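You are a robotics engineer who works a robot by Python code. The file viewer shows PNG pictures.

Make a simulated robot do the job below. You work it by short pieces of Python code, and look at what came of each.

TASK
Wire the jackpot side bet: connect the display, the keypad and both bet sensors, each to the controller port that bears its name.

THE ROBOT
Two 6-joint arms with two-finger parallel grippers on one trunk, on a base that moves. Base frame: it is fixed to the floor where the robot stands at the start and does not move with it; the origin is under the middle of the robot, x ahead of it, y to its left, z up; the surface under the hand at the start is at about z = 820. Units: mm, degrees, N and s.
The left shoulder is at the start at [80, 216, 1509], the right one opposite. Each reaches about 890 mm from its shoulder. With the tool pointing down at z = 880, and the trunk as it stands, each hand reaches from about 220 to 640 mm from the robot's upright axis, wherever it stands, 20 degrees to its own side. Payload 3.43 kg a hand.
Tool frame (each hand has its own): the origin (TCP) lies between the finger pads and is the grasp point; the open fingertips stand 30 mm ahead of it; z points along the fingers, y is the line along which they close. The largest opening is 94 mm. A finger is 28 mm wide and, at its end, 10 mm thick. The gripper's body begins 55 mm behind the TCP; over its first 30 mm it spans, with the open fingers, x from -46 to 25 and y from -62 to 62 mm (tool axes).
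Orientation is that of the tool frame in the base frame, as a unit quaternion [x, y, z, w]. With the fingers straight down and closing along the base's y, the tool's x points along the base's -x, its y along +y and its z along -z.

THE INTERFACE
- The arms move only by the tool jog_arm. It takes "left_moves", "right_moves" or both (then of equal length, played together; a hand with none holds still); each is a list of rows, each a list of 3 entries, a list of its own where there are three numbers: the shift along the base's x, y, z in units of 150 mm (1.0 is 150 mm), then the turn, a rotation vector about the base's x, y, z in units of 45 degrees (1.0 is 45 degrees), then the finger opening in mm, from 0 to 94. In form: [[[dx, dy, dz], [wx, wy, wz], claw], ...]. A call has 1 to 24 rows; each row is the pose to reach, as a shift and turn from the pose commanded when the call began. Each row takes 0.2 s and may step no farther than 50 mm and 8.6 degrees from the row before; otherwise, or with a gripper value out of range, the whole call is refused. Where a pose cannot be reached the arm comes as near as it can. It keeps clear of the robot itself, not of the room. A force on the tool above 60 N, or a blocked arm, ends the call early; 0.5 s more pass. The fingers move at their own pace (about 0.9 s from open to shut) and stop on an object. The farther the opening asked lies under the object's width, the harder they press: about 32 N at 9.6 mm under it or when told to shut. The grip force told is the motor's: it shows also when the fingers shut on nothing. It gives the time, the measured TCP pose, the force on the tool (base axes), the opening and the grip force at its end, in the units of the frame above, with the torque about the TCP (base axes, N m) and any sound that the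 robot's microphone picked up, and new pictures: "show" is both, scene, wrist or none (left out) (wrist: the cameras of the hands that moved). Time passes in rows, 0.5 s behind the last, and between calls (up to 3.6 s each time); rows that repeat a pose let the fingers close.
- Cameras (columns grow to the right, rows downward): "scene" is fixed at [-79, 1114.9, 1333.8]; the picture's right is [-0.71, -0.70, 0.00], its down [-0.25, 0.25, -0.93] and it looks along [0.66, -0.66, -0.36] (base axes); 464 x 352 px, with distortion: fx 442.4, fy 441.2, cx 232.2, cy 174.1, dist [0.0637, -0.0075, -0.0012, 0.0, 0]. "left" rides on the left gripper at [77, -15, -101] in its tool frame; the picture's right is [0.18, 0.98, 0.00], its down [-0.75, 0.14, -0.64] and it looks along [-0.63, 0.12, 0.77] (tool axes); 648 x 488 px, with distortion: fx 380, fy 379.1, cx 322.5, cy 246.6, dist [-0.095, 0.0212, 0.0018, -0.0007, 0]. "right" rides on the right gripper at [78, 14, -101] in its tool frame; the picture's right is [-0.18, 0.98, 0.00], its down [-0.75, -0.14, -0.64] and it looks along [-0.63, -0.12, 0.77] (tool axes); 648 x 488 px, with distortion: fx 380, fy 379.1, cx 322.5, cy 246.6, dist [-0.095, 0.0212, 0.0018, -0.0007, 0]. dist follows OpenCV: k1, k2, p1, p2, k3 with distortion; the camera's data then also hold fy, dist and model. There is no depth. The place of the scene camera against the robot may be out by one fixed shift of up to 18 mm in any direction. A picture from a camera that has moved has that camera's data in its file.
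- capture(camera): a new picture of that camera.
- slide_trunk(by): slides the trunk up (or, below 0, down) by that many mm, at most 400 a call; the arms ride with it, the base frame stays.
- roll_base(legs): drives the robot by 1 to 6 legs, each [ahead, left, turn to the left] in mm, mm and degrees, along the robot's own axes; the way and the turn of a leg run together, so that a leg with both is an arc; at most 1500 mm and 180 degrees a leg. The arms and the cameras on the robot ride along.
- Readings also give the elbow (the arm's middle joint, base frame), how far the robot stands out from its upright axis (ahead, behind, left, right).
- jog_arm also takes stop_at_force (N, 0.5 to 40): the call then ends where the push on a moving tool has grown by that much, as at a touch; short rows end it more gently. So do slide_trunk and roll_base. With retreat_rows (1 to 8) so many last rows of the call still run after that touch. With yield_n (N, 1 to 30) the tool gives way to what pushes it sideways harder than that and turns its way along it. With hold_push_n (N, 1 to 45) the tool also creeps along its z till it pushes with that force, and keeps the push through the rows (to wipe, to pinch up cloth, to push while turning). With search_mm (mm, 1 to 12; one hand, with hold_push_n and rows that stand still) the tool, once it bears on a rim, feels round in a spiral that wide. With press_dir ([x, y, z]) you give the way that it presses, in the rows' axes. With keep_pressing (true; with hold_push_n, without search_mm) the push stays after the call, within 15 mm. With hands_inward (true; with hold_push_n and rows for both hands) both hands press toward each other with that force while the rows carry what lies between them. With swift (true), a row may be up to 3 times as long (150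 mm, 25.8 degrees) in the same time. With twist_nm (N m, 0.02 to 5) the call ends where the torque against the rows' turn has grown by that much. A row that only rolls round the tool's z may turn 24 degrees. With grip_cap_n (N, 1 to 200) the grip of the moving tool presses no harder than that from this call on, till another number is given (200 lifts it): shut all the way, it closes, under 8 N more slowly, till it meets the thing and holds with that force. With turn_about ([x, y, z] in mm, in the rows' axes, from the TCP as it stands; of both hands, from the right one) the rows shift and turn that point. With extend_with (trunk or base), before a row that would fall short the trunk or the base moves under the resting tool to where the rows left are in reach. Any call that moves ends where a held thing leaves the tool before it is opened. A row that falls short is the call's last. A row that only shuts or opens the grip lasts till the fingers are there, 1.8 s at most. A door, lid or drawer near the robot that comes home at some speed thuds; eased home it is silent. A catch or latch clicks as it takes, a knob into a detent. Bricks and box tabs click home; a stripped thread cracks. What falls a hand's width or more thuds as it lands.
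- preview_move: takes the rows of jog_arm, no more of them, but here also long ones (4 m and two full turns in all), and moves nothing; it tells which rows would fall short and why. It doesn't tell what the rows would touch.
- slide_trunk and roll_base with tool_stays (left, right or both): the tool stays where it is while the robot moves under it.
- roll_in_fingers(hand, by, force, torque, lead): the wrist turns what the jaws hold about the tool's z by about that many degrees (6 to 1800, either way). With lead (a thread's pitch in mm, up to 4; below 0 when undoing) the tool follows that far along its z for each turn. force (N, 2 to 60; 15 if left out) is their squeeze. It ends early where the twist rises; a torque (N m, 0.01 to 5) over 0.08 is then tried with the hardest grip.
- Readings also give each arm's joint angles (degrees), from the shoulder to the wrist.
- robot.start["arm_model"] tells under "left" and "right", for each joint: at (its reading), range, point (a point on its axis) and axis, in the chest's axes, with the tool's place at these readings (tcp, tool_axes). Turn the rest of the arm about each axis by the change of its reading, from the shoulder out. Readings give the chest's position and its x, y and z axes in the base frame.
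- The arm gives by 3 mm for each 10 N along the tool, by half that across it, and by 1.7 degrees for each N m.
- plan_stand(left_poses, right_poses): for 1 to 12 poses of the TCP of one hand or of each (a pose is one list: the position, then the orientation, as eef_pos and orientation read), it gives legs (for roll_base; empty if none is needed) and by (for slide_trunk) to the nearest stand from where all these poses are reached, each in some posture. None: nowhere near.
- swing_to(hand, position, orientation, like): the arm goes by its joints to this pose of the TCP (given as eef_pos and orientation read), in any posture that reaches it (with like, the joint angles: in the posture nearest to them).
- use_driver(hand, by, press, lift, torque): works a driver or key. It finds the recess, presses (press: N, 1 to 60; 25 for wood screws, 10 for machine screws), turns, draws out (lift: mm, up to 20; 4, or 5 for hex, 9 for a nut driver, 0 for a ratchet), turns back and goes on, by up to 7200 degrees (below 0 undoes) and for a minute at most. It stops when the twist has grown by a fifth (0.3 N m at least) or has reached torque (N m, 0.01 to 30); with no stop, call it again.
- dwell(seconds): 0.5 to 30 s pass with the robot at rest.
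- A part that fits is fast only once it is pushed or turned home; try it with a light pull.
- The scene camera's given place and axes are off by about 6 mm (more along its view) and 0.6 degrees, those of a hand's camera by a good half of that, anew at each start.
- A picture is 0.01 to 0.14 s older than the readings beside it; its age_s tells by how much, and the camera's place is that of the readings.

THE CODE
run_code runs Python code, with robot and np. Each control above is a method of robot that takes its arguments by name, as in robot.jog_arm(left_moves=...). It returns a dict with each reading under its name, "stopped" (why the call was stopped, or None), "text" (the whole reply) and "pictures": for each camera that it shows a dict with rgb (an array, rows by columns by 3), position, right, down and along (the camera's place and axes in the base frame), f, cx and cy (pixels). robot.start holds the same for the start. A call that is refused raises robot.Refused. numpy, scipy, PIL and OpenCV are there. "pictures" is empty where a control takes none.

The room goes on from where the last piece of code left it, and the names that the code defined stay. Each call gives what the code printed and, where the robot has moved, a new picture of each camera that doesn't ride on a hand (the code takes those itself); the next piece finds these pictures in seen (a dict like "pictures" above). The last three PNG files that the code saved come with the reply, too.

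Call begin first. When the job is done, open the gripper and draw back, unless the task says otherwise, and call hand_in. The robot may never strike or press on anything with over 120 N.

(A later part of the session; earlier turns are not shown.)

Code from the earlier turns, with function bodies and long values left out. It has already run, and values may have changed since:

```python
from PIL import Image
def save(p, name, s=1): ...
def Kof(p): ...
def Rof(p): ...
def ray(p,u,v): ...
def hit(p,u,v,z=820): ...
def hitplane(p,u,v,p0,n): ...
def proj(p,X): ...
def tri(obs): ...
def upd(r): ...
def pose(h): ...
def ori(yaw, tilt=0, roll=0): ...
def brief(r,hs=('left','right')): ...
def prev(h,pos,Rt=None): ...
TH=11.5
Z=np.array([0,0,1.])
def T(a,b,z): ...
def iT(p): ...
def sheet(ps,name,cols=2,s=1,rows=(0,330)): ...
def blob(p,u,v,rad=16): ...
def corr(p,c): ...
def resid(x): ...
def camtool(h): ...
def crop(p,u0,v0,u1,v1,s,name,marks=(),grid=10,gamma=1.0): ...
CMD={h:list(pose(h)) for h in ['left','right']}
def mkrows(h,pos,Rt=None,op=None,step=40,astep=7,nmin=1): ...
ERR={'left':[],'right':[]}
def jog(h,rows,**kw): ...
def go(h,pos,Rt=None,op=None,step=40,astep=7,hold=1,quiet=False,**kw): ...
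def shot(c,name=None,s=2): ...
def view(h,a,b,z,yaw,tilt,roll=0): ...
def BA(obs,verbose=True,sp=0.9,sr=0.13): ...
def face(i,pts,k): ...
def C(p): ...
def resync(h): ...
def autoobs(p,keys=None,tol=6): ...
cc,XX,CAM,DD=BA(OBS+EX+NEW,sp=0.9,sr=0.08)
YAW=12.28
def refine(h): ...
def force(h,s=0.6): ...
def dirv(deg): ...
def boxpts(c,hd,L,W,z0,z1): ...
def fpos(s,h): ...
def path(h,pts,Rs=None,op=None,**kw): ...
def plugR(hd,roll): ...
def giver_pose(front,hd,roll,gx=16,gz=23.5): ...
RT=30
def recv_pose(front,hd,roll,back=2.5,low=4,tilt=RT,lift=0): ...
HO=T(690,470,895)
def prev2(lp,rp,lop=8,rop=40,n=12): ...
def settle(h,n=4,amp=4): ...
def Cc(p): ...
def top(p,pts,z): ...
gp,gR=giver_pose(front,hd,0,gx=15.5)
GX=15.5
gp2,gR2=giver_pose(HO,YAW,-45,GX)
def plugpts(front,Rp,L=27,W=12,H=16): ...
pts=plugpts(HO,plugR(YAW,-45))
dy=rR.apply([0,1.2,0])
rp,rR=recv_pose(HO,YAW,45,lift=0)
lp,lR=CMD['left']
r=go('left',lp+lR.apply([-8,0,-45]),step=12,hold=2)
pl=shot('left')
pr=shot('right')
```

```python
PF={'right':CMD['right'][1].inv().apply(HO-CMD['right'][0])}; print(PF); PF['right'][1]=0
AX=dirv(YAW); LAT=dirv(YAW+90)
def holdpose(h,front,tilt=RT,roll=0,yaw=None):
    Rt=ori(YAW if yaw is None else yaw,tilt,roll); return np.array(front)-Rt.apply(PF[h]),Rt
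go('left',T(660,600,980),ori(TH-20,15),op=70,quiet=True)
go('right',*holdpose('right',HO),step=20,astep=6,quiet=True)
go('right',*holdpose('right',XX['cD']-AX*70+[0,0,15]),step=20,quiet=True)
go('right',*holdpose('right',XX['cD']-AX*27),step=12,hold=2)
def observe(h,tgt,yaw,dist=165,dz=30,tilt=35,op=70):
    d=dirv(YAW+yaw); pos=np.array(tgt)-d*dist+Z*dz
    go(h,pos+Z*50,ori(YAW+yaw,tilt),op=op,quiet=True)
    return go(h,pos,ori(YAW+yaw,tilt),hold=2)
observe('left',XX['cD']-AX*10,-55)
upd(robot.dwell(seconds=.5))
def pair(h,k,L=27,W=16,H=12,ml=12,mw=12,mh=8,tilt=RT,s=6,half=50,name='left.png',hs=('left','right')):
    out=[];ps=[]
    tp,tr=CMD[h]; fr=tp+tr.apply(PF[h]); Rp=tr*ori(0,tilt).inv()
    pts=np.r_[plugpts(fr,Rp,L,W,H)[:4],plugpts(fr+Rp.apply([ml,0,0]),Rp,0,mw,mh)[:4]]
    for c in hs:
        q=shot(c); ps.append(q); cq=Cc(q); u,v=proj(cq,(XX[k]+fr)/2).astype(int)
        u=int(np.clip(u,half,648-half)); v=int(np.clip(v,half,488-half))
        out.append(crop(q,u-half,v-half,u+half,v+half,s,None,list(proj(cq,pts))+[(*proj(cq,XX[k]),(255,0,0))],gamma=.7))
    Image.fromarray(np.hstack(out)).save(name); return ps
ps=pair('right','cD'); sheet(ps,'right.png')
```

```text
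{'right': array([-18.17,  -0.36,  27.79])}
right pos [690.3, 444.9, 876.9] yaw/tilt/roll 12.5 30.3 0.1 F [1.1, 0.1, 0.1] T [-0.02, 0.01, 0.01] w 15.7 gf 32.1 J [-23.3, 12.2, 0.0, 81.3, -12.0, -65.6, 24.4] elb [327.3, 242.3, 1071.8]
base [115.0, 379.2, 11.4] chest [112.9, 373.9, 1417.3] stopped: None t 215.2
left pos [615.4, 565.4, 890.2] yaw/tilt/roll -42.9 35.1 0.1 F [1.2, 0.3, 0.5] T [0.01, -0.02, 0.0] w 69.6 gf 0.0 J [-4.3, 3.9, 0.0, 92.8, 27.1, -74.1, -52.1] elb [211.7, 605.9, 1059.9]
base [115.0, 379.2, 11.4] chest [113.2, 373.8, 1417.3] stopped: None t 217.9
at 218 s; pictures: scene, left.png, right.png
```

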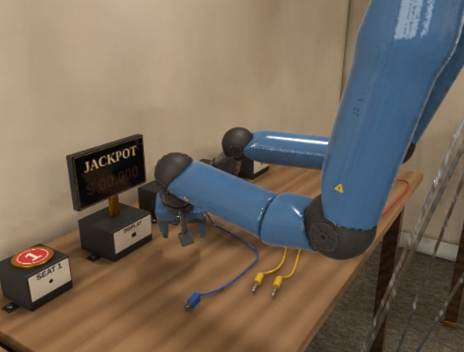

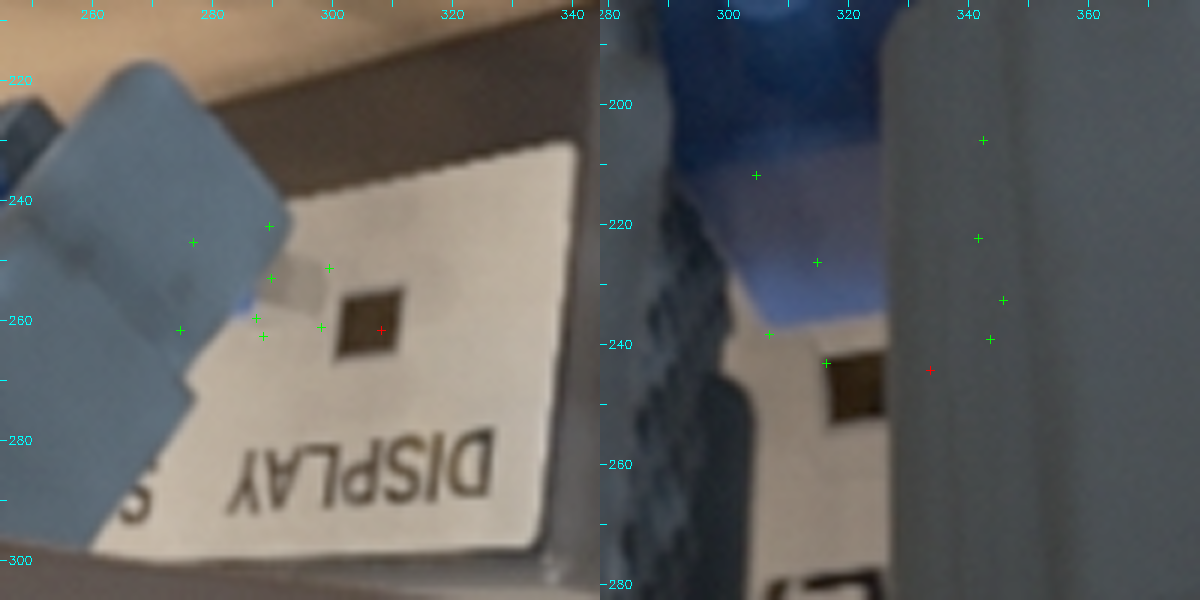

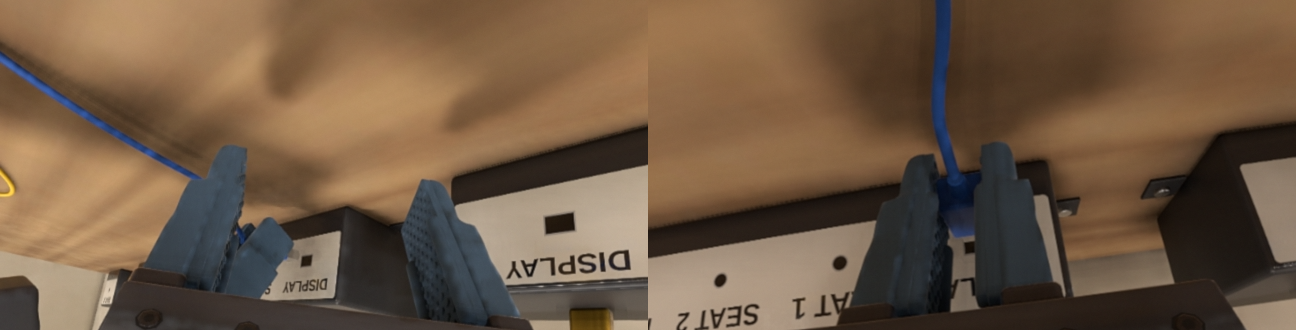

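```python
def AB(v): return np.array([np.dot(v,AX),np.dot(v,LAT),v[2]])
def portoff(q,keys):
    cq=Cc(q); out=[]
    for k in keys:
        u,v=proj(cq,XX[k]); dist=np.linalg.norm(XX[k]-cq['position']); rad=int(380/dist*10)+5
        x,y,ar=blob(q,u,v,rad); d=AB(hitplane(cq,x,y,XX[k],AX)-XX[k]); out.append(d)
        print(q['cam'],k,'pred',np.array([u,v]),'found',np.array([x,y]),'area',ar,'offset',d)
    return np.mean(out,0)
portoff(ps[1],['c1','c2']); portoff(ps[0],['cD','D'])
for uv,sg in [((316,242.7),-1),((317.3,253.3),1)]:
    print(AB(hitplane(Cc(ps[1]),*uv,XX['cD'],AX)-XX['cD'])-[0,-6.4,sg*4.4])
print(np.array(ERR['right'])[-5:], np.array(ERR['left'])[-4:])
# plug corners in own camera
tp,tr=CMD['right']; fr=tp+tr.apply(PF['right']); 
print('plug top front-right corner',AB(hitplane(Cc(ps[1]),305.3,237.7,fr,AX)-fr))
print('metal tip from left',AB(hitplane(Cc(ps[0]),298.5,259.3,fr+LAT*6,LAT)-fr),AB(hitplane(Cc(ps[0]),299.5,250.3,fr+LAT*6,LAT)-fr))
```

```text
right c1 pred [196.01 263.7 ] found [191.42 262.64] area 150.0 offset [-0.   -2.52 -0.92]
right c2 pred [ 76.72 281.02] found [ 71.95 279.97] area 116.0 offset [ 0.   -3.23 -1.  ]
left cD pred [308.03 261.59] found [306.04 260.43] area 111.1875 offset [-0.   -2.69 -1.26]
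left D pred [562.42 224.15] found [559.34 223.07] area 521.625 offset [-0.   -1.33 -0.78]
[-0.   -1.91  2.37]
[-0.   -1.75 -0.98]
[[ 1.3   0.77  0.15 -0.12  0.02 -0.01]
 [ 1.1   0.57 -0.25  0.01 -0.03 -0.14]
 [ 0.5   1.47  1.02  0.13 -0.07  0.12]
 [ 1.9   0.29 -0.5   0.15 -0.18  0.11]
 [ 0.49  1.65  0.5   0.13 -0.29  0.22]] [[ 0.51 -0.02  0.57  0.12  0.03  0.1 ]
 [ 0.67  0.56  2.6  -0.24 -0.2  -0.32]
 [ 0.65  0.39  1.18 -0.37  0.14 -0.08]
 [ 1.25  0.29 -1.22 -0.05 -0.14 -0.22]]
plug top front-right corner [ 0.   -8.57  5.66]
metal tip from left [12.14  6.    2.49] [11.96  6.   -4.74]
at 218 s; pictures: none, as the robot has not moved
```

```python
OFF=LAT*-1.5+Z*-0.3
go('right',*holdpose('right',XX['cD']+OFF-AX*17),step=5,hold=2,quiet=True)
def creep(h,k,d0,d1,step=1.0,flim=10,tilt=RT,verbose=True):
    # d: distance of the body's front face from the port face
    F0=np.array(upd(robot.dwell(seconds=.6))[h+'_mean force'])
    d=d0
    while d>d1+1e-6:
        d=max(d1,d-step)
        r=go(h,*holdpose(h,XX[k]+OFF-AX*d,tilt),hold=2,quiet=True)
        F=AB(np.array(r[h+'_mean force'])-F0); tp,tr=pose(h); fr=AB(tp+tr.apply(PF[h])-XX[k]-OFF)
        extra=[l for l in r['text'].split('\n') if 'sound' in l or 'heard' in l or 'click' in l]
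        if verbose: print('d %.1f'%d,'F',F,'front',fr,'T',r[h+'_torque'],'w',r[h+'_gripper_width'],extra)
        if np.linalg.norm(F)>flim or r['stopped']: break
    return d,F
d,F=creep('right','cD',17,7,1.0,6)
ps=pair('right','cD')
```

```text
d 16.0 F [ 0.29 -0.49 -0.66] front [-13.88   0.58   1.11] T [-0.02, -0.01, 0.02] w 15.6 []
d 15.0 F [ 0.6  -0.14 -0.06] front [-14.22   0.45   1.  ] T [-0.05, 0.01, 0.02] w 15.6 []
d 14.0 F [ 0.82  0.25 -0.01] front [-13.55   0.1   -0.84] T [0.01, -0.02, 0.0] w 15.6 []
d 13.0 F [0.11 0.29 0.21] front [-12.26  -0.08  -0.54] T [0.01, 0.01, 0.0] w 15.6 []
d 12.0 F [-0.84  0.79  1.01] front [-9.74  0.51 -0.87] T [0.01, -0.02, 0.03] w 15.6 []
d 11.0 F [-0.45  1.14  1.54] front [-9.74  0.51 -0.87] T [0.01, -0.09, 0.05] w 15.6 []
d 10.0 F [-1.7   1.37  1.42] front [-9.22  0.7  -0.82] T [0.07, -0.04, 0.03] w 15.6 []
d 9.0 F [-2.36  1.16  1.53] front [-10.91   1.66  -0.49] T [0.03, 0.0, 0.03] w 15.6 []
d 8.0 F [-3.34  1.43  1.99] front [-8.53  1.31  0.62] T [0.02, -0.03, 0.04] w 15.6 []
d 7.0 F [-4.01  2.05  1.64] front [-9.42  0.99  0.62] T [0.01, -0.03, 0.02] w 15.6 []
at 227 s; pictures: scene, left.png
```

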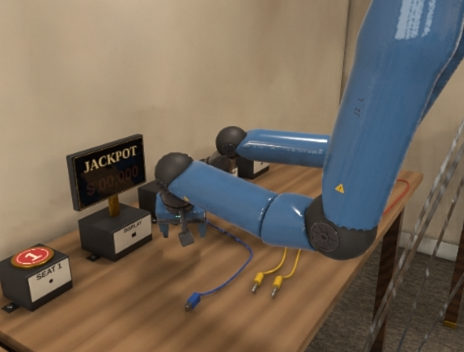

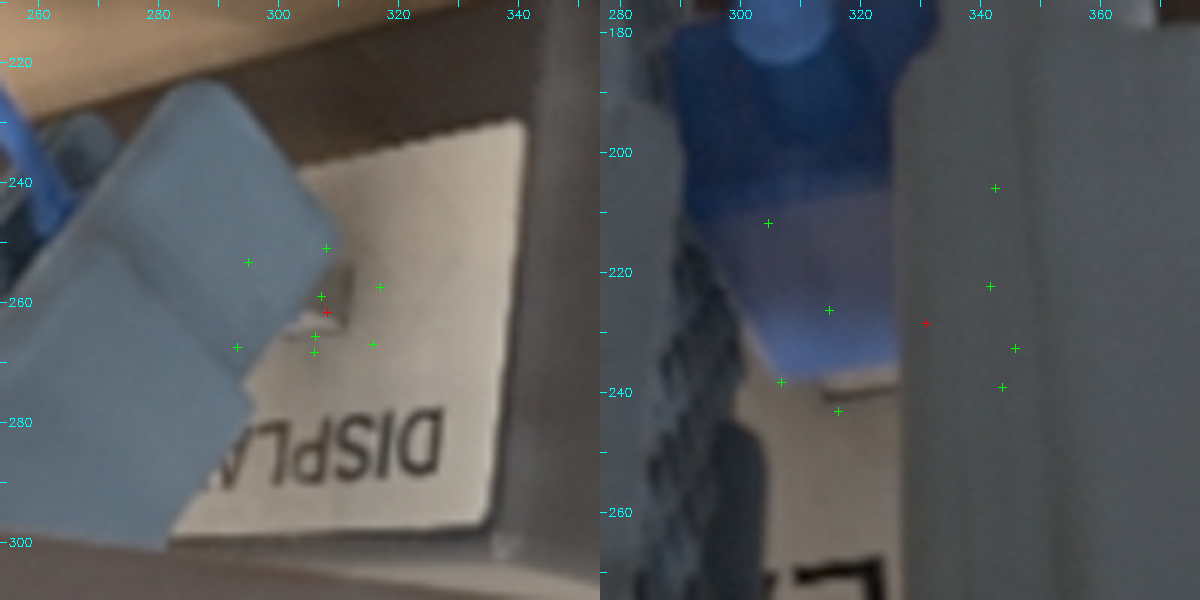

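```python
def creep(h,k,d0,d1,step=1.0,flim=10,tilt=RT,comply=0.0,F0=np.zeros(3)):
    global OFF
    d=d0
    while d>d1+1e-6:
        d=max(d1,d-step)
        r=go(h,*holdpose(h,XX[k]+OFF-AX*d,tilt),hold=2,quiet=True)
        F=AB(np.array(r[h+'_mean force'])-F0); tp,tr=pose(h); fr=AB(tp+tr.apply(PF[h])-XX[k])
        extra=[l for l in r['text'].split('\n') if 'sound' in l or 'heard' in l or 'click' in l]
        print('d %.1f'%d,'F',F,'front',fr,'off',AB(OFF)[1:],'T',r[h+'_torque'],'w',r[h+'_gripper_width'],extra)
        if np.linalg.norm(F)>flim or r['stopped']: break
        if comply:
            dz=lambda f: np.clip(np.sign(f)*max(abs(f)-.6,0)*comply,-.6,.6)
            OFF=OFF+LAT*dz(F[1])+Z*dz(F[2])
    return d,F
OFF=OFF+LAT*.6+Z*.6
d,F=creep('right','cD',7,-4,1.0,18,comply=.3)
ps=pair('right','cD')
```

```text
d 6.0 F [-3.51  1.6  -0.13] front [-5.67 -0.61  0.65] off [-0.9  0.3] T [0.0, 0.04, 0.04] w 15.6 []
d 5.0 F [-4.21  0.77 -0.35] front [-5.58 -0.53  0.59] off [-0.6  0.3] T [-0.01, 0.08, 0.02] w 15.6 []
d 4.0 F [-5.63  0.91  0.15] front [-5.04  0.02 -0.41] off [-0.55  0.3 ] T [0.01, 0.12, 0.06] w 15.6 []
d 3.0 F [-6.9   1.53 -0.05] front [-4.83  0.07 -0.41] off [-0.45  0.3 ] T [0.03, 0.1, 0.03] w 15.6 []
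d 2.0 F [-8.29  0.35  0.27] front [-3.95 -0.43  0.42] off [-0.17  0.3 ] T [0.01, 0.11, 0.0] w 15.6 []
d 1.0 F [-9.55  0.85  2.12] front [-3.41 -0.44  0.38] off [-0.17  0.3 ] T [-0.01, 0.02, 0.02] w 15.6 []
d 0.0 F [-11.24   0.89   1.4 ] front [-4.53 -1.62  0.25] off [-0.1   0.76] T [-0.01, 0.09, 0.04] w 15.6 []
d -1.0 F [-10.97   0.82   1.18] front [-4.44 -1.6   0.35] off [-0.01  1.  ] T [-0.01, 0.11, 0.07] w 15.6 []
d -2.0 F [-9.39  0.22 -1.26] front [-1.54 -0.44  0.29] off [0.05 1.17] T [0.0, 0.14, 0.02] w 15.6 []
d -3.0 F [-9.18  1.63 -1.28] front [-1.03  1.04 -0.11] off [0.05 0.97] T [-0.02, 0.19, 0.06] w 15.6 ['heard: snap']
d -4.0 F [-8.7  -0.23  0.4 ] front [ 0.52  0.8  -0.69] off [0.36 0.77] T [-0.01, 0.08, 0.02] w 15.6 []
at 235 s; pictures: scene, left.png
```

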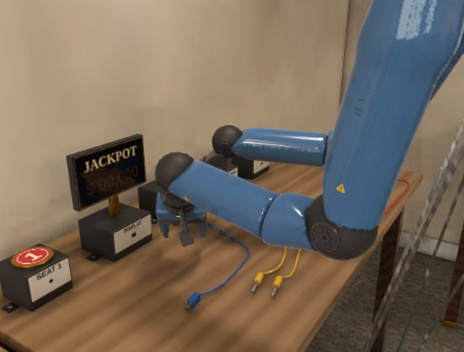

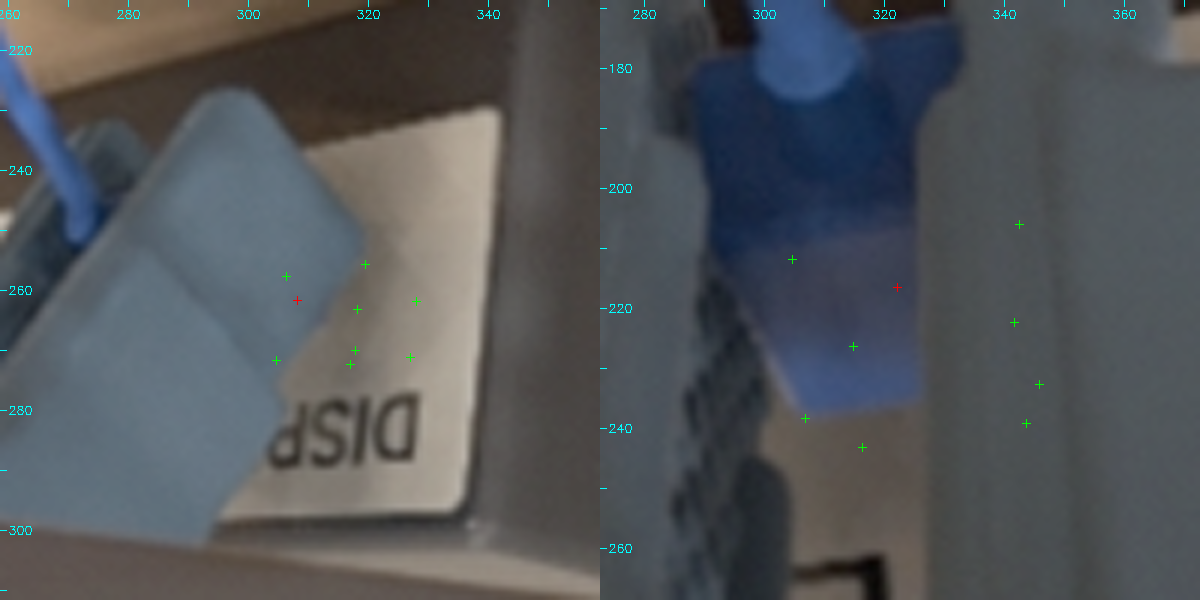

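```python
d,F=creep('right','cD',-4,-8,1.0,14)
def back(h,k,d0,pull=3.0,tilt=RT,dmax=8):
    d=d0
    while d<dmax:
        d+=1
        r=go(h,*holdpose(h,XX[k]+OFF-AX*d,tilt),hold=2,quiet=True)
        F=AB(np.array(r[h+'_mean force'])); tp,tr=pose(h); fr=AB(tp+tr.apply(PF[h])-XX[k])
        extra=[l for l in r['text'].split('\n') if 'heard' in l]
        print('back d %.1f'%d,'F',F,'front',fr,extra)
        if F[0]>pull: break
    return d,F
d,F=back('right','cD',d,dmax=4)
```

```text
d -5.0 F [-10.44   1.38   1.41] front [ 0.69  0.72 -0.65] off [0.36 0.77] T [-0.01, 0.09, 0.02] w 15.6 []
d -6.0 F [-13.62   0.61   1.67] front [ 0.68  0.77 -0.71] off [0.36 0.77] T [-0.03, 0.16, -0.03] w 15.6 []
d -7.0 F [-15.66   0.73   2.1 ] front [ 0.78  0.75 -0.71] off [0.36 0.77] T [-0.05, 0.15, -0.02] w 15.6 []
back d -6.0 F [-13.98  -0.16   1.6 ] front [ 0.78  0.75 -0.71] []
back d -5.0 F [-13.26   0.83   1.75] front [ 0.78  0.75 -0.71] []
back d -4.0 F [-10.91   0.12   1.54] front [ 0.71  0.77 -0.65] []
back d -3.0 F [-8.81  0.28  0.71] front [ 0.71  0.77 -0.75] []
back d -2.0 F [-6.69  0.24  1.92] front [ 0.77  0.8  -0.73] []
back d -1.0 F [-5.06  0.25  0.44] front [ 0.78  0.86 -0.72] []
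back d 0.0 F [-1.94  0.1  -0.4 ] front [ 0.77  0.81 -0.72] []
back d 1.0 F [-1.46  0.45 -1.69] front [ 0.77  0.76 -0.72] []
back d 2.0 F [ 1.61 -0.89 -2.13] front [ 0.71  0.68 -0.66] []
back d 3.0 F [ 2.84 -1.27 -1.73] front [ 0.71  0.68 -0.66] []
back d 4.0 F [ 5.03 -1.87 -1.7 ] front [ 0.73  0.83 -0.76] []
at 245 s; pictures: scene
```

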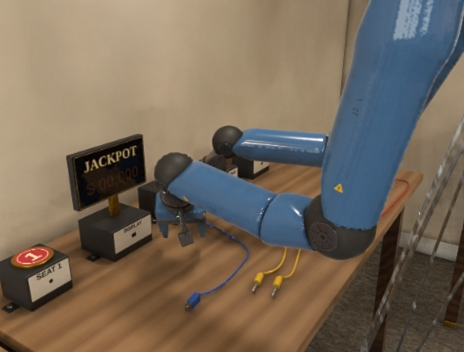

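```python
def release(h,k,tilt=RT,op=34):
    go(h,*holdpose(h,XX[k]+OFF+AX*2.5,tilt),step=1.5,hold=1,quiet=True)
    go(h,*holdpose(h,XX[k]+OFF+AX*0.0,tilt),step=1.5,hold=1,quiet=True)
    r=go(h,None,None,op=op,hold=4,quiet=True); print('released',r[h+'_gripper_width'],r[h+'_mean force'])
    p,R_=CMD[h]; r=go(h,p-AX*15+Z*55,step=10,hold=1,quiet=True); print([l for l in r['text'].split('\n') if 'heard' in l],r['stopped'])
release('right','cD')
q=shot('left'); im1=crop(q,230,190,370,310,6,None,gamma=.7)
Image.fromarray(im1).save('left.png')
go('right',T(680,230,980),ori(YAW,25),quiet=True)
go('left',T(660,480,960),ori(YAW,10),quiet=True)
go('left',T(590,570,900),ori(105,0),op=60,hold=3)
pb=shot('left'); crop(pb,130,0,530,300,3,'right.png')
```

```text
released 33.6 [-0.1, -0.92, -0.23]
[] None
left pos [464.0, 674.8, 900.7] yaw/tilt/roll 105.0 0.3 0.2 F [0.7, 0.8, 0.3] T [-0.02, 0.0, 0.02] w 59.9 gf 0.0 J [2.0, -4.3, 0.0, 110.5, -0.2, -106.4, 91.8] elb [160.1, 604.5, 1058.1]
base [115.0, 379.2, 11.4] chest [113.3, 372.9, 1418.8] stopped: None t 257.1
at 257 s; pictures: scene, left.png, right.png
```

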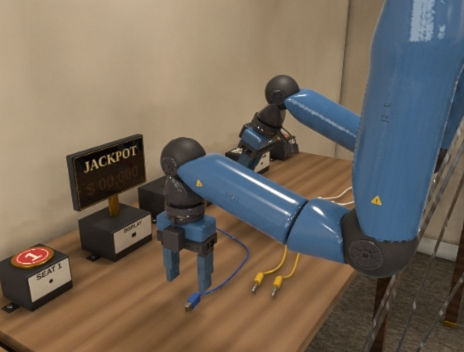

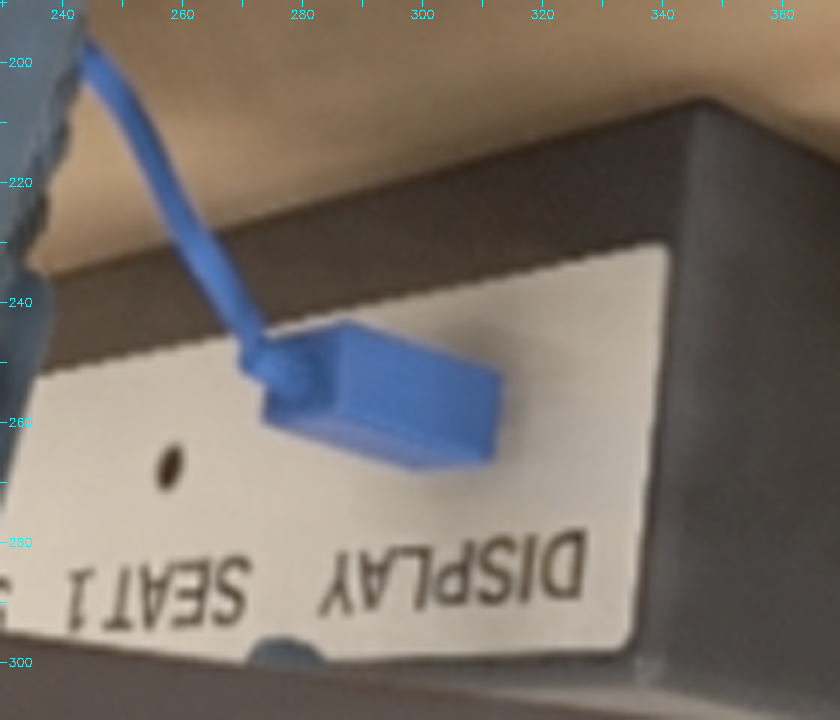

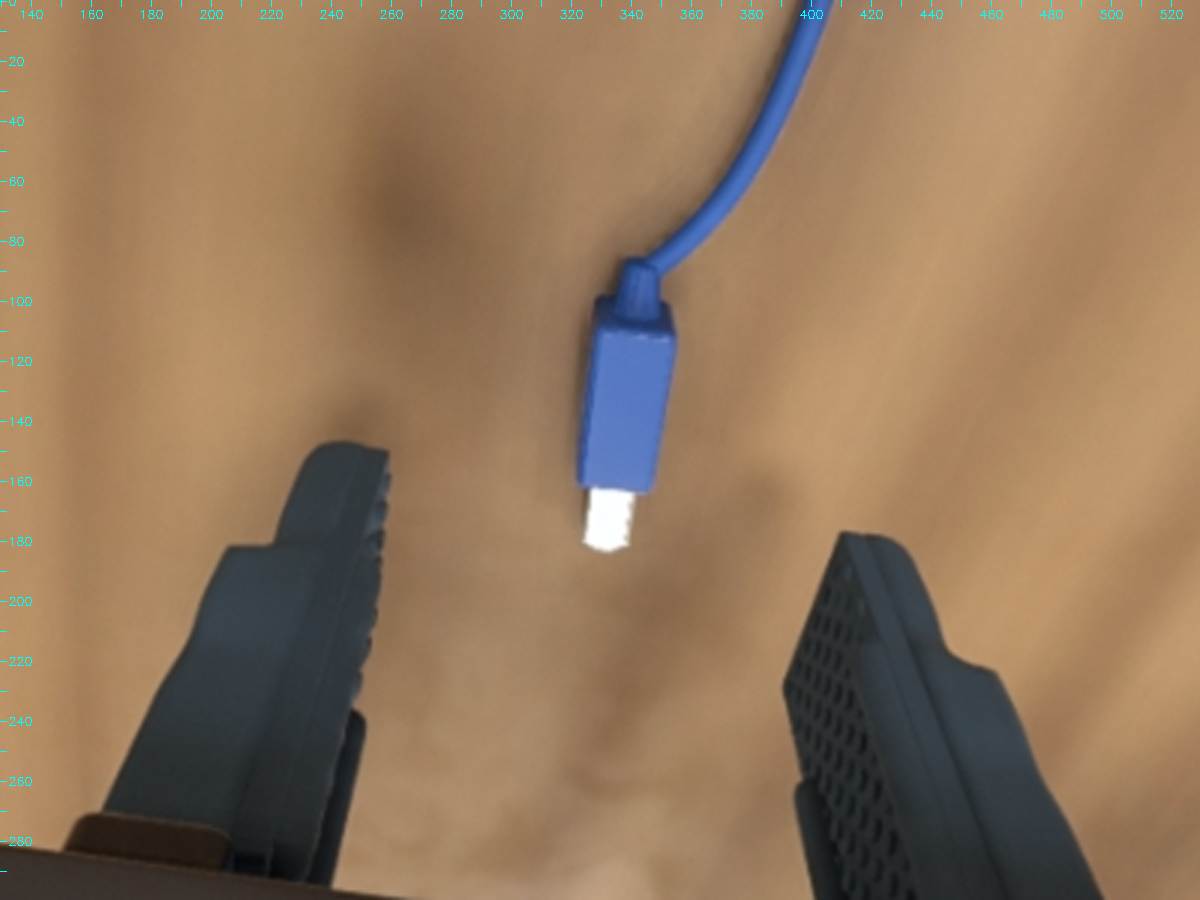

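```python
ff,hd=top(pb,[(328,109.3),(354.7,112),(322.5,161.7),(346.7,164)],835.7)
front=np.array([ff[0],ff[1],828.]); gp,gR=giver_pose(front,hd,0,GX)
go('left',gp+[0,0,18],gR,op=30,hold=2,quiet=True)
r=go('left',gp,gR,step=6,hold=3)
p1=shot('left')
pts=boxpts(ff-dirv(hd)*13.4,hd,26.8,12,820,835.7)
crop(p1,260,60,420,260,4,'left.png',list(proj(Cc(p1),pts)),gamma=.7)
```

```text
front [586.1  573.28 835.7 ] hd 110.21411780200866 len 26.674254435714843 wid 12.292954419836988 12.129967721645757
left pos [454.4, 691.8, 852.7] yaw/tilt/roll 110.2 0.5 -0.1 F [0.1, 0.6, -0.4] T [-0.03, -0.02, 0.0] w 29.8 gf 0.0 J [5.3, -6.0, 0.0, 103.3, -0.4, -97.3, 93.7] elb [144.0, 599.2, 1056.3]
base [115.0, 379.2, 11.4] chest [113.2, 372.9, 1418.8] stopped: None t 259.3
at 259 s; pictures: scene, left.png
```

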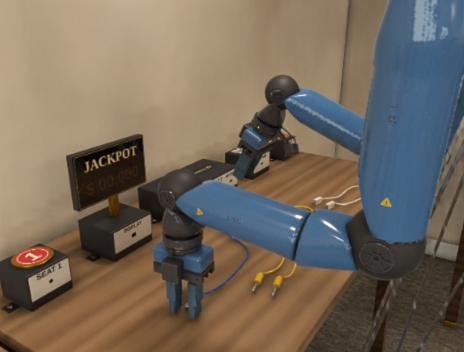

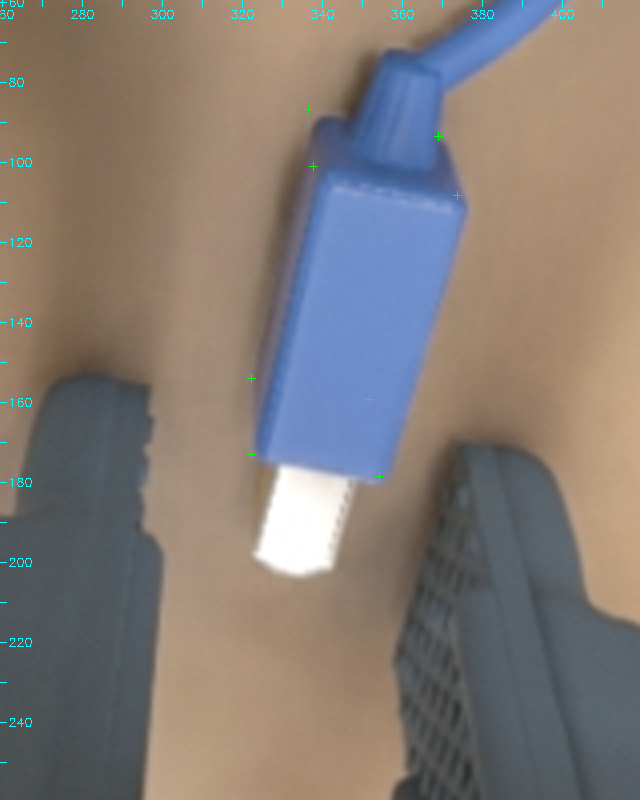

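```python
def to_handover(HO,gp,gR,dims=(27,12,16),low=4):
    go('left',gp+[0,0,50],gR,step=15,quiet=True)
    go('left',*giver_pose(HO,YAW,0,GX),step=20,astep=6,quiet=True)
    go('left',*giver_pose(HO,YAW,-45,GX),step=20,astep=6)
    rp,rR=recv_pose(HO,YAW,45,lift=70,low=low)
    go('right',rp+T(0,-40,0),rR,op=36,quiet=True)
    go('right',*recv_pose(HO,YAW,45,lift=45,low=low),quiet=True)
    r=go('right',*recv_pose(HO,YAW,45,lift=25,low=low),step=8,hold=3)
    pl=shot('left');pr=shot('right')
    pts=plugpts(HO,plugR(YAW,-45),*dims)
    Image.fromarray(np.hstack([crop(q,250,50,410,250,4,None,list(proj(Cc(q),pts)),gamma=.7) for q in (pl,pr)])).save('left.png')
    return pl,pr
r=go('left',gp,gR,op=0,hold=6)
assert 5<r['left_gripper_width']<9
pl,pr=to_handover(HO,gp,gR)
prev('right',*holdpose('right',XX['D']+AX*8))
```

```text
left pos [454.5, 691.9, 852.3] yaw/tilt/roll 110.2 0.5 -0.1 F [-0.1, 0.4, 1.2] T [0.0, 0.03, 0.01] w 6.6 gf 31.7 J [5.3, -5.9, 0.0, 103.2, -0.4, -97.3, 93.7] elb [144.0, 599.2, 1056.3]
base [115.0, 379.2, 11.4] chest [113.2, 372.9, 1418.8] stopped: None t 261.5
left pos [592.5, 616.9, 912.4] yaw/tilt/roll 12.4 0.1 -45.1 F [0.7, 0.6, -0.3] T [0.02, -0.01, -0.02] w 6.8 gf 32.2 J [9.7, 13.9, 0.0, 79.6, 45.0, -98.4, -3.6] elb [263.2, 644.4, 1072.8]
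base [115.0, 379.2, 11.4] chest [113.2, 373.1, 1418.8] stopped: None t 269.2
right pos [547.3, 564.6, 920.9] yaw/tilt/roll 12.5 30.0 45.1 F [0.8, 0.6, -1.4] T [-0.01, 0.01, 0.01] w 36.0 gf 0.1 J [-33.9, -2.3, 0.0, 97.6, 19.7, -46.3, 38.2] elb [248.5, 193.2, 1050.5]
base [115.0, 379.2, 11.4] chest [112.7, 373.6, 1417.4] stopped: None t 273.4
right hand would fall short: row 4 (row 4: the arm would meet the other arm; short by 18.0 mm and 5.0 degrees; the last pose is in reach with the trunk moved by -100.0 mm; with extend_with the robot looks for a place from which the rows are in reach)
at 273 s; pictures: scene, left.png
```

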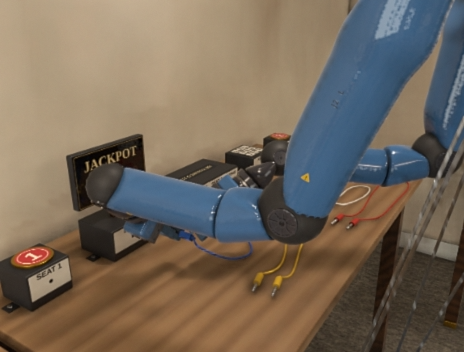

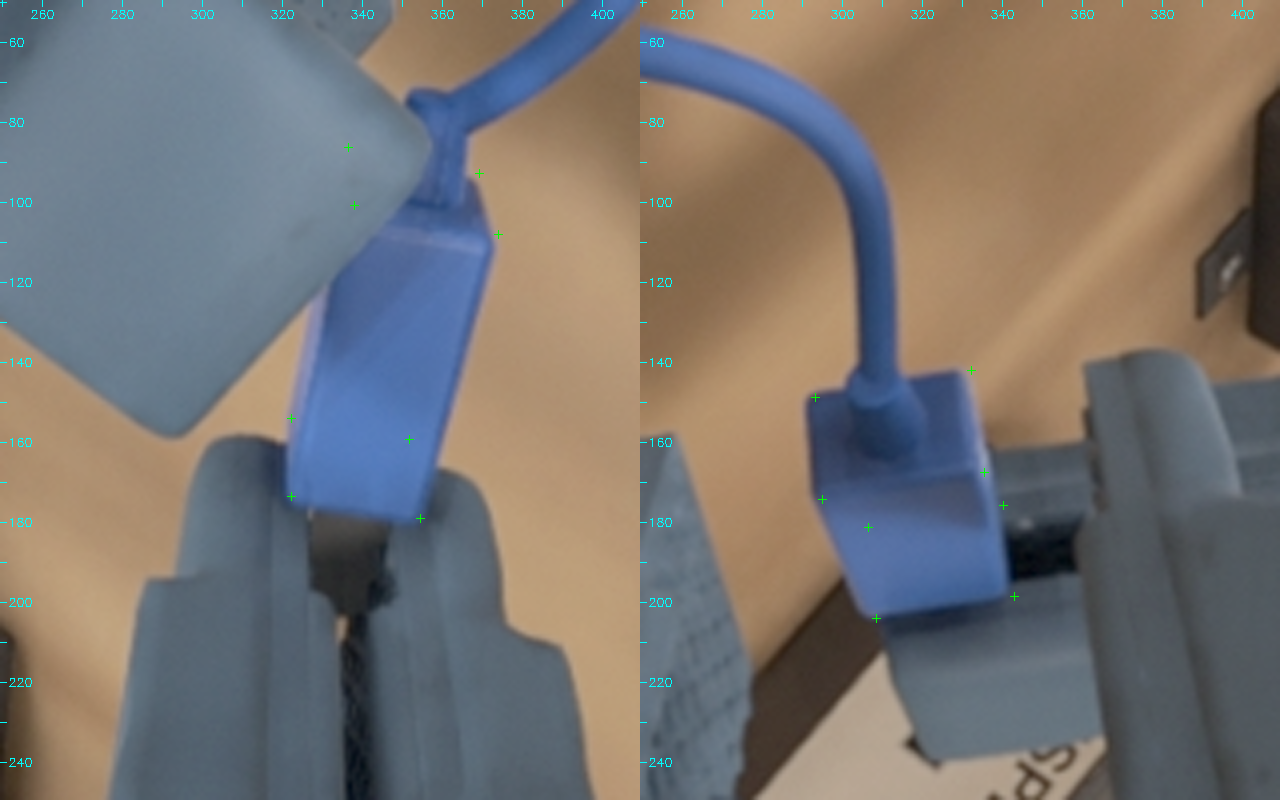

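```python
def take(HO,dy=0,low=4,wexp=(14,17)):
    rp,rR=recv_pose(HO,YAW,45,low=low)
    r=go('right',rp+rR.apply([0,dy,0]),rR,step=4,hold=3,stop_at_force=5,quiet=True)
    assert not r['stopped']
    r=go('right',None,None,op=0,hold=6); print(r['left_mean force'],r['right_mean force'])
    assert wexp[0]<r['right_gripper_width']<wexp[1]
    PF['right']=CMD['right'][1].inv().apply(HO-CMD['right'][0]); PF['right'][1]=0; print(PF)
    r=go('left',None,None,op=26,hold=4,quiet=True)
    lp,lR=CMD['left']
    r=go('left',lp+lR.apply([-8,0,-45]),step=12,hold=2,quiet=True)
    pl=shot('left');pr=shot('right'); return pl,pr
pl,pr=take(HO,-0.7)
Image.fromarray(np.hstack([crop(q,250,50,410,250,4,None,list(proj(Cc(q),plugpts(HO,plugR(YAW,-45)))),gamma=.7) for q in (pl,pr)])).save('left.png')
go('left',T(660,680,980),ori(TH-30,20),op=70,quiet=True)
go('right',*holdpose('right',HO),step=20,astep=6)
prev('right',*holdpose('right',XX['D']+AX*8))
```

```text
right pos [557.1, 581.3, 903.9] yaw/tilt/roll 12.5 30.0 45.1 F [-0.8, 0.8, 0.6] T [-0.03, -0.04, 0.01] w 15.8 gf 32.1 J [-34.9, 0.8, 0.0, 91.3, 19.9, -42.8, 37.9] elb [260.9, 208.3, 1057.3]
base [115.0, 379.2, 11.4] chest [112.8, 373.8, 1417.4] stopped: None t 277.6
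[0.21, -0.61, -0.73] [-0.36, 0.37, 0.69]
{'right': array([-18.17,   0.  ,  27.79])}
right pos [552.2, 593.6, 909.0] yaw/tilt/roll 12.3 30.2 0.0 F [-0.1, 0.3, 0.1] T [-0.02, 0.0, 0.0] w 15.7 gf 32.4 J [-49.6, 15.1, 0.0, 83.2, -22.6, -78.1, 49.2] elb [294.7, 289.4, 1079.9]
base [115.0, 379.2, 11.4] chest [113.8, 374.4, 1418.8] stopped: None t 284.9
every row is in reach
at 285 s; pictures: scene, left.png
```

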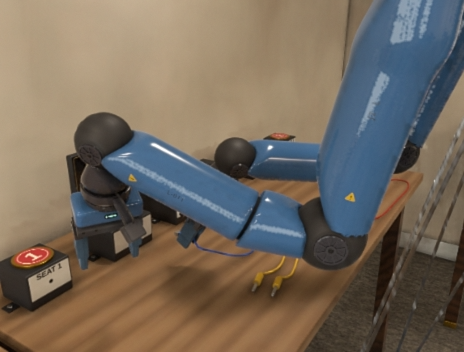

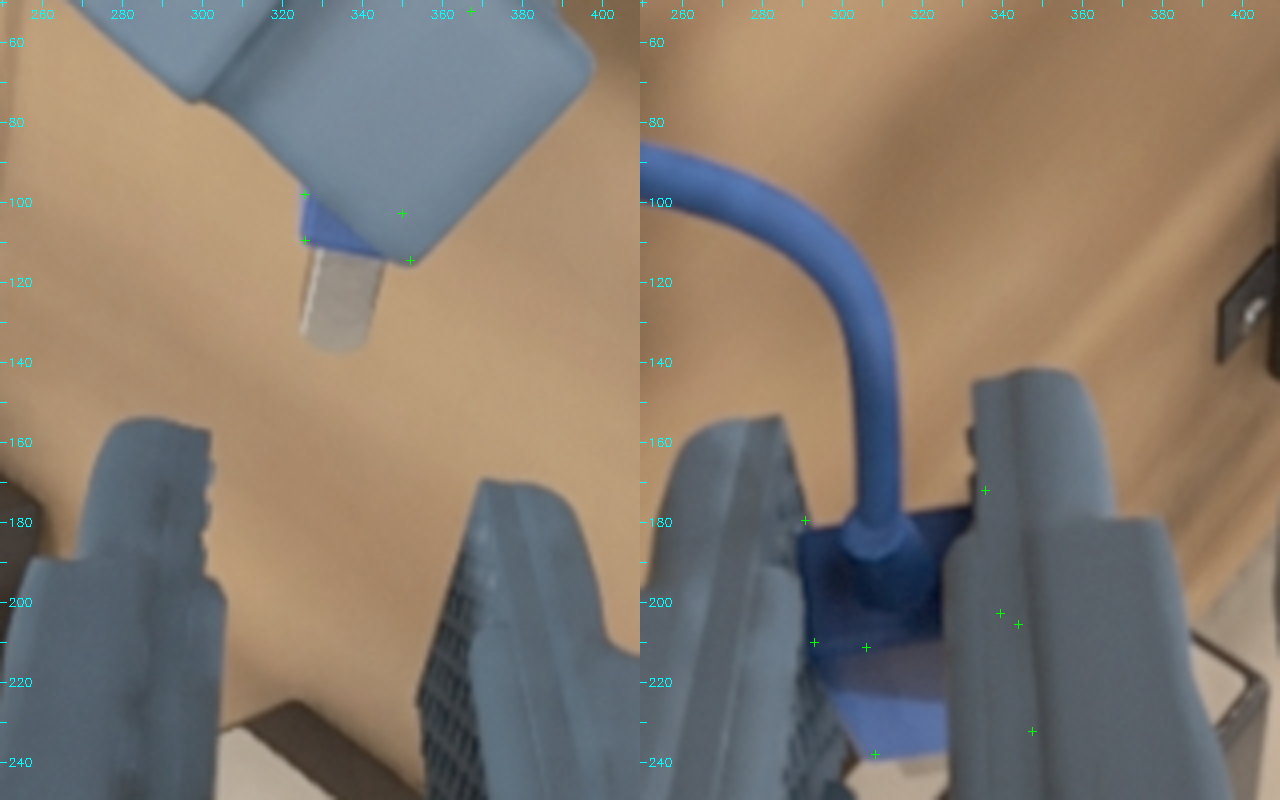

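```python
OFF=np.zeros(3)
go('right',*holdpose('right',XX['D']-AX*70+[0,0,15]),step=20,quiet=True)
go('right',*holdpose('right',XX['D']-AX*30),step=12,hold=2)
observe('left',XX['D']-AX*10,-55)
upd(robot.dwell(seconds=.5))
ps=pair('right','D'); sheet(ps,'right.png')
portoff(ps[0],['D'])
```

```text
right pos [649.3, 624.1, 877.4] yaw/tilt/roll 12.3 30.2 0.1 F [0.7, 0.3, 0.3] T [0.0, 0.06, 0.02] w 15.7 gf 31.9 J [-42.3, 30.4, 0.0, 53.7, -21.9, -62.0, 47.8] elb [362.5, 349.4, 1123.1]
base [115.0, 379.2, 11.4] chest [114.1, 374.1, 1418.8] stopped: None t 287.3
left pos [575.8, 744.8, 892.0] yaw/tilt/roll -42.8 35.1 -0.1 F [-0.9, 0.3, 0.1] T [0.0, 0.01, 0.01] w 69.4 gf 0.0 J [22.2, 8.2, 0.0, 88.0, 34.0, -87.4, -75.3] elb [222.5, 650.5, 1067.6]
base [115.0, 379.2, 11.4] chest [113.9, 374.0, 1418.8] stopped: None t 290.2
left D pred [308.03 261.59] found [308.9  258.23] area 110.1875 offset [-0.    0.57 -2.77]
at 291 s; pictures: scene, left.png, right.png
```

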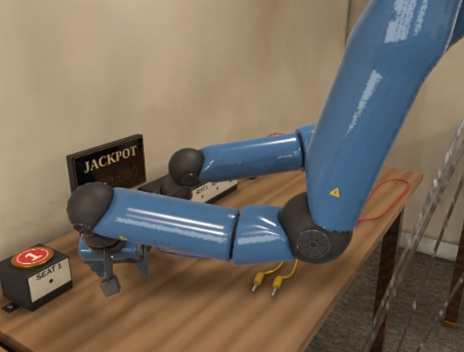

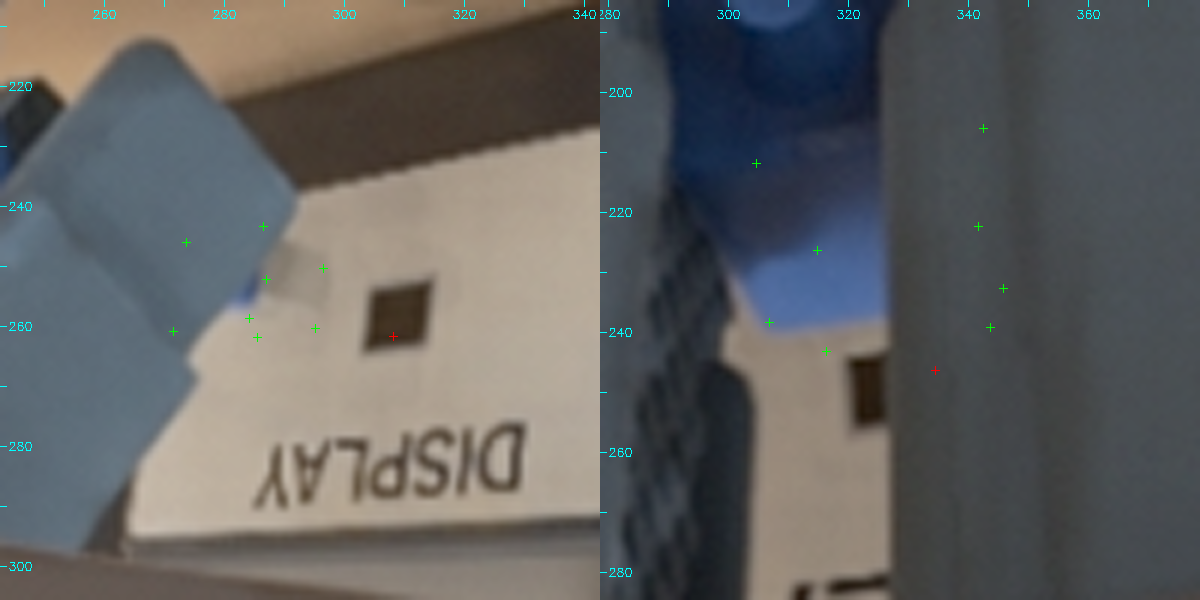

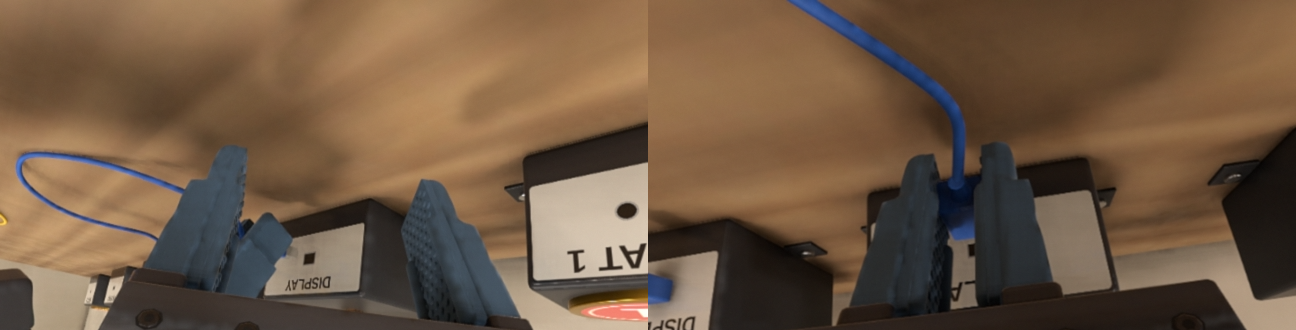

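```python
e1=AB(hitplane(Cc(ps[1]),320.3,256.3,XX['D'],AX)-XX['D'])-[0,-6.4,4.4]
tp,tr=CMD['right']; fr=tp+tr.apply(PF['right'])
e2=AB(hitplane(Cc(ps[1]),305.7,240,fr,AX)-fr)-[0,-8,6]
print(e1,e2,e1-e2)
e=e1-e2; OFF=LAT*(e[1]+0.7)+Z*(e[2]+0.5)
go('right',*holdpose('right',XX['D']+OFF-AX*16),step=5,hold=2,quiet=True)
d,F=creep('right','D',16,3,1.0,9,comply=.35)
ps=pair('right','D')
```

```text
[-0.   -0.87 -0.32] [ 0.   -0.49  0.69] [-0.   -0.38 -1.01]
d 15.0 F [ 0.03  0.04 -0.5 ] front [-14.08   1.33  -0.27] off [ 0.32 -0.51] T [0.02, 0.0, -0.04] w 15.7 []
d 14.0 F [-0.13  0.21 -0.7 ] front [-14.18   1.36  -0.37] off [ 0.32 -0.51] T [-0.03, -0.01, 0.03] w 15.7 []
d 13.0 F [ 0.17 -0.06 -0.25] front [-12.62   1.94  -0.57] off [ 0.32 -0.55] T [0.0, -0.02, -0.01] w 15.7 []
d 12.0 F [-0.45 -0.11 -0.5 ] front [-12.03   0.99   0.37] off [ 0.32 -0.55] T [-0.05, 0.06, -0.03] w 15.7 []
d 11.0 F [-2.25 -0.99 -1.68] front [-11.76   0.93   0.39] off [ 0.32 -0.55] T [-0.03, 0.11, -0.06] w 15.7 []
d 10.0 F [-3.74 -0.48 -1.81] front [-8.07 -0.49 -1.51] off [ 0.18 -0.92] T [-0.02, 0.12, -0.07] w 15.7 []
d 9.0 F [-3.56 -2.08  0.89] front [-7.6  -0.37 -1.64] off [ 0.18 -1.35] T [-0.05, 0.0, -0.08] w 15.7 []
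d 8.0 F [-3.07 -0.28 -0.06] front [-6.56  1.54 -0.67] off [-0.34 -1.25] T [-0.03, 0.04, -0.02] w 15.7 []
d 7.0 F [-3.74 -0.23  0.18] front [-6.49  1.67 -0.73] off [-0.34 -1.25] T [-0.04, 0.02, -0.04] w 15.7 []
d 6.0 F [-4.97 -0.03  0.3 ] front [-6.22  0.69 -1.59] off [-0.34 -1.25] T [-0.02, 0.05, 0.02] w 15.7 []
d 5.0 F [-5.48  0.42  0.54] front [-6.22  0.69 -1.59] off [-0.34 -1.25] T [0.0, 0.05, 0.0] w 15.7 []
d 4.0 F [-7.08 -0.47  0.8 ] front [-5.67  0.12 -1.03] off [-0.34 -1.25] T [-0.02, 0.07, -0.02] w 15.7 []
d 3.0 F [-9.51  0.36  0.17] front [-5.29  0.18 -1.09] off [-0.34 -1.18] T [0.01, 0.11, -0.01] w 15.7 []
at 301 s; pictures: scene, left.png
```

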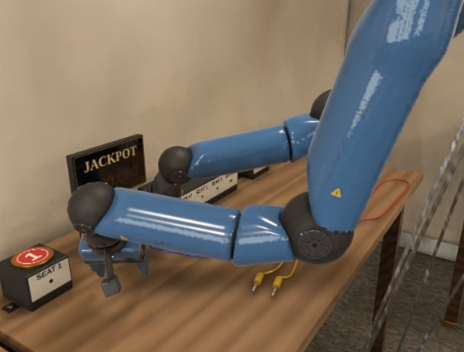

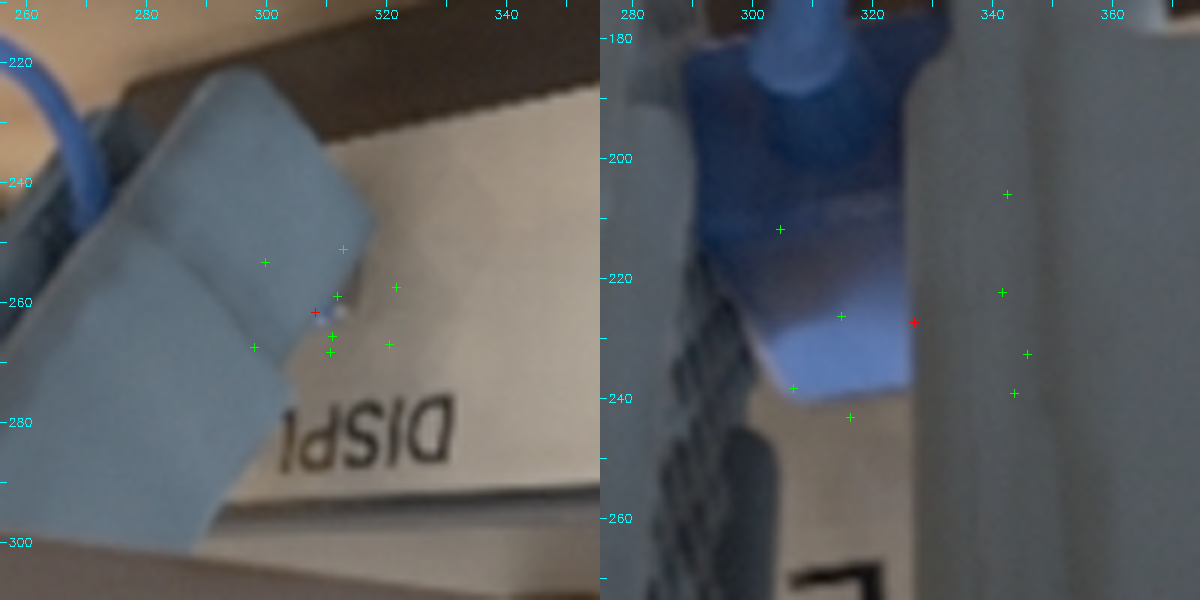

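```python
d,F=creep('right','D',3,-8,1.0,15,comply=.2)
d,F=back('right','D',d,dmax=4)
```

```text
d 2.0 F [-10.3   -0.76   1.25] front [-4.32 -0.54 -2.19] off [-0.34 -1.18] T [-0.06, 0.1, -0.04] w 15.7 []
d 1.0 F [-10.54  -0.61   1.18] front [-4.32 -0.54 -2.19] off [-0.37 -1.05] T [-0.02, 0.09, -0.03] w 15.7 []
d 0.0 F [-12.33  -1.27   1.54] front [-3.93 -0.52 -2.27] off [-0.37 -0.93] T [-0.06, 0.11, -0.05] w 15.7 []
d -1.0 F [-9.13 -1.29 -0.04] front [-1.3   0.89 -1.02] off [-0.51 -0.74] T [-0.06, 0.12, -0.05] w 15.7 ['heard: snap']
d -2.0 F [-8.68  0.18 -0.84] front [-1.2   1.02 -1.01] off [-0.64 -0.74] T [-0.03, 0.15, 0.03] w 15.7 []
d -3.0 F [-9.67  0.04 -0.09] front [ 0.27 -0.23 -1.01] off [-0.64 -0.79] T [-0.06, 0.14, -0.02] w 15.7 []
d -4.0 F [-10.8    0.25  -0.23] front [ 0.27 -0.23 -1.01] off [-0.64 -0.79] T [0.01, 0.15, -0.03] w 15.7 []
d -5.0 F [-13.44  -1.     0.19] front [ 0.29 -0.22 -1.02] off [-0.64 -0.79] T [0.03, 0.12, 0.0] w 15.7 []
d -6.0 F [-16.3   -1.95   1.86] front [ 0.38 -0.24 -1.02] off [-0.72 -0.79] T [-0.03, 0.07, -0.04] w 15.7 []
back d -5.0 F [-15.2   -0.71   2.19] front [ 0.4  -0.25 -1.04] []
back d -4.0 F [-13.13   0.4    0.87] front [ 0.4  -0.25 -1.04] []
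back d -3.0 F [-11.48   0.21   0.13] front [ 0.4  -0.25 -0.94] []
back d -2.0 F [-7.99  1.13 -0.96] front [ 0.4  -0.15 -0.94] []
back d -1.0 F [-6.7   0.73 -1.05] front [ 0.4  -0.21 -1.05] []
back d 0.0 F [-4.97  1.01 -1.45] front [ 0.46 -0.35 -0.93] []
back d 1.0 F [-2.62  1.86 -1.88] front [ 0.36 -0.33 -0.93] []
back d 2.0 F [-0.37  1.16 -2.47] front [ 0.36 -0.28 -0.93] []
back d 3.0 F [ 1.12  1.14 -1.92] front [ 0.36 -0.28 -1.03] []
back d 4.0 F [ 3.82  1.2  -2.54] front [ 0.39 -0.29 -0.97] []
at 314 s; pictures: scene
```

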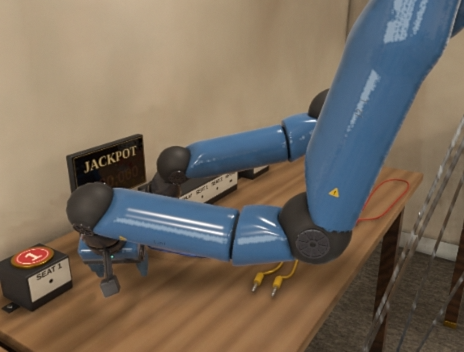

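```python
release('right','D')
q=shot('left'); crop(q,230,190,370,310,6,'left.png',gamma=.7)
go('right',T(690,440,980),ori(YAW,25),quiet=True)
go('right',T(600,330,980),ori(YAW+20,15),op=60,quiet=True)
go('left',T(660,760,990),ori(YAW,20),quiet=True)
prev('right',T(510,440,900),ori(88,10))
go('right',T(510,440,900),ori(88,10),hold=3)
pb=shot('right'); crop(pb,130,0,530,300,3,'right.png')
```

```text
released 33.7 [-0.87, 0.27, -0.07]
[] None
every row is in reach
right pos [412.7, 533.5, 899.0] yaw/tilt/roll 88.1 10.1 0.1 F [-0.4, -0.6, 0.9] T [-0.02, -0.01, -0.01] w 59.9 gf 0.1 J [-49.7, 2.1, 0.0, 102.4, 4.7, -95.4, -26.3] elb [259.7, 219.2, 1059.7]
base [115.0, 379.2, 11.4] chest [112.3, 373.5, 1418.1] stopped: None t 326.5
at 327 s; pictures: scene, left.png, right.png
```

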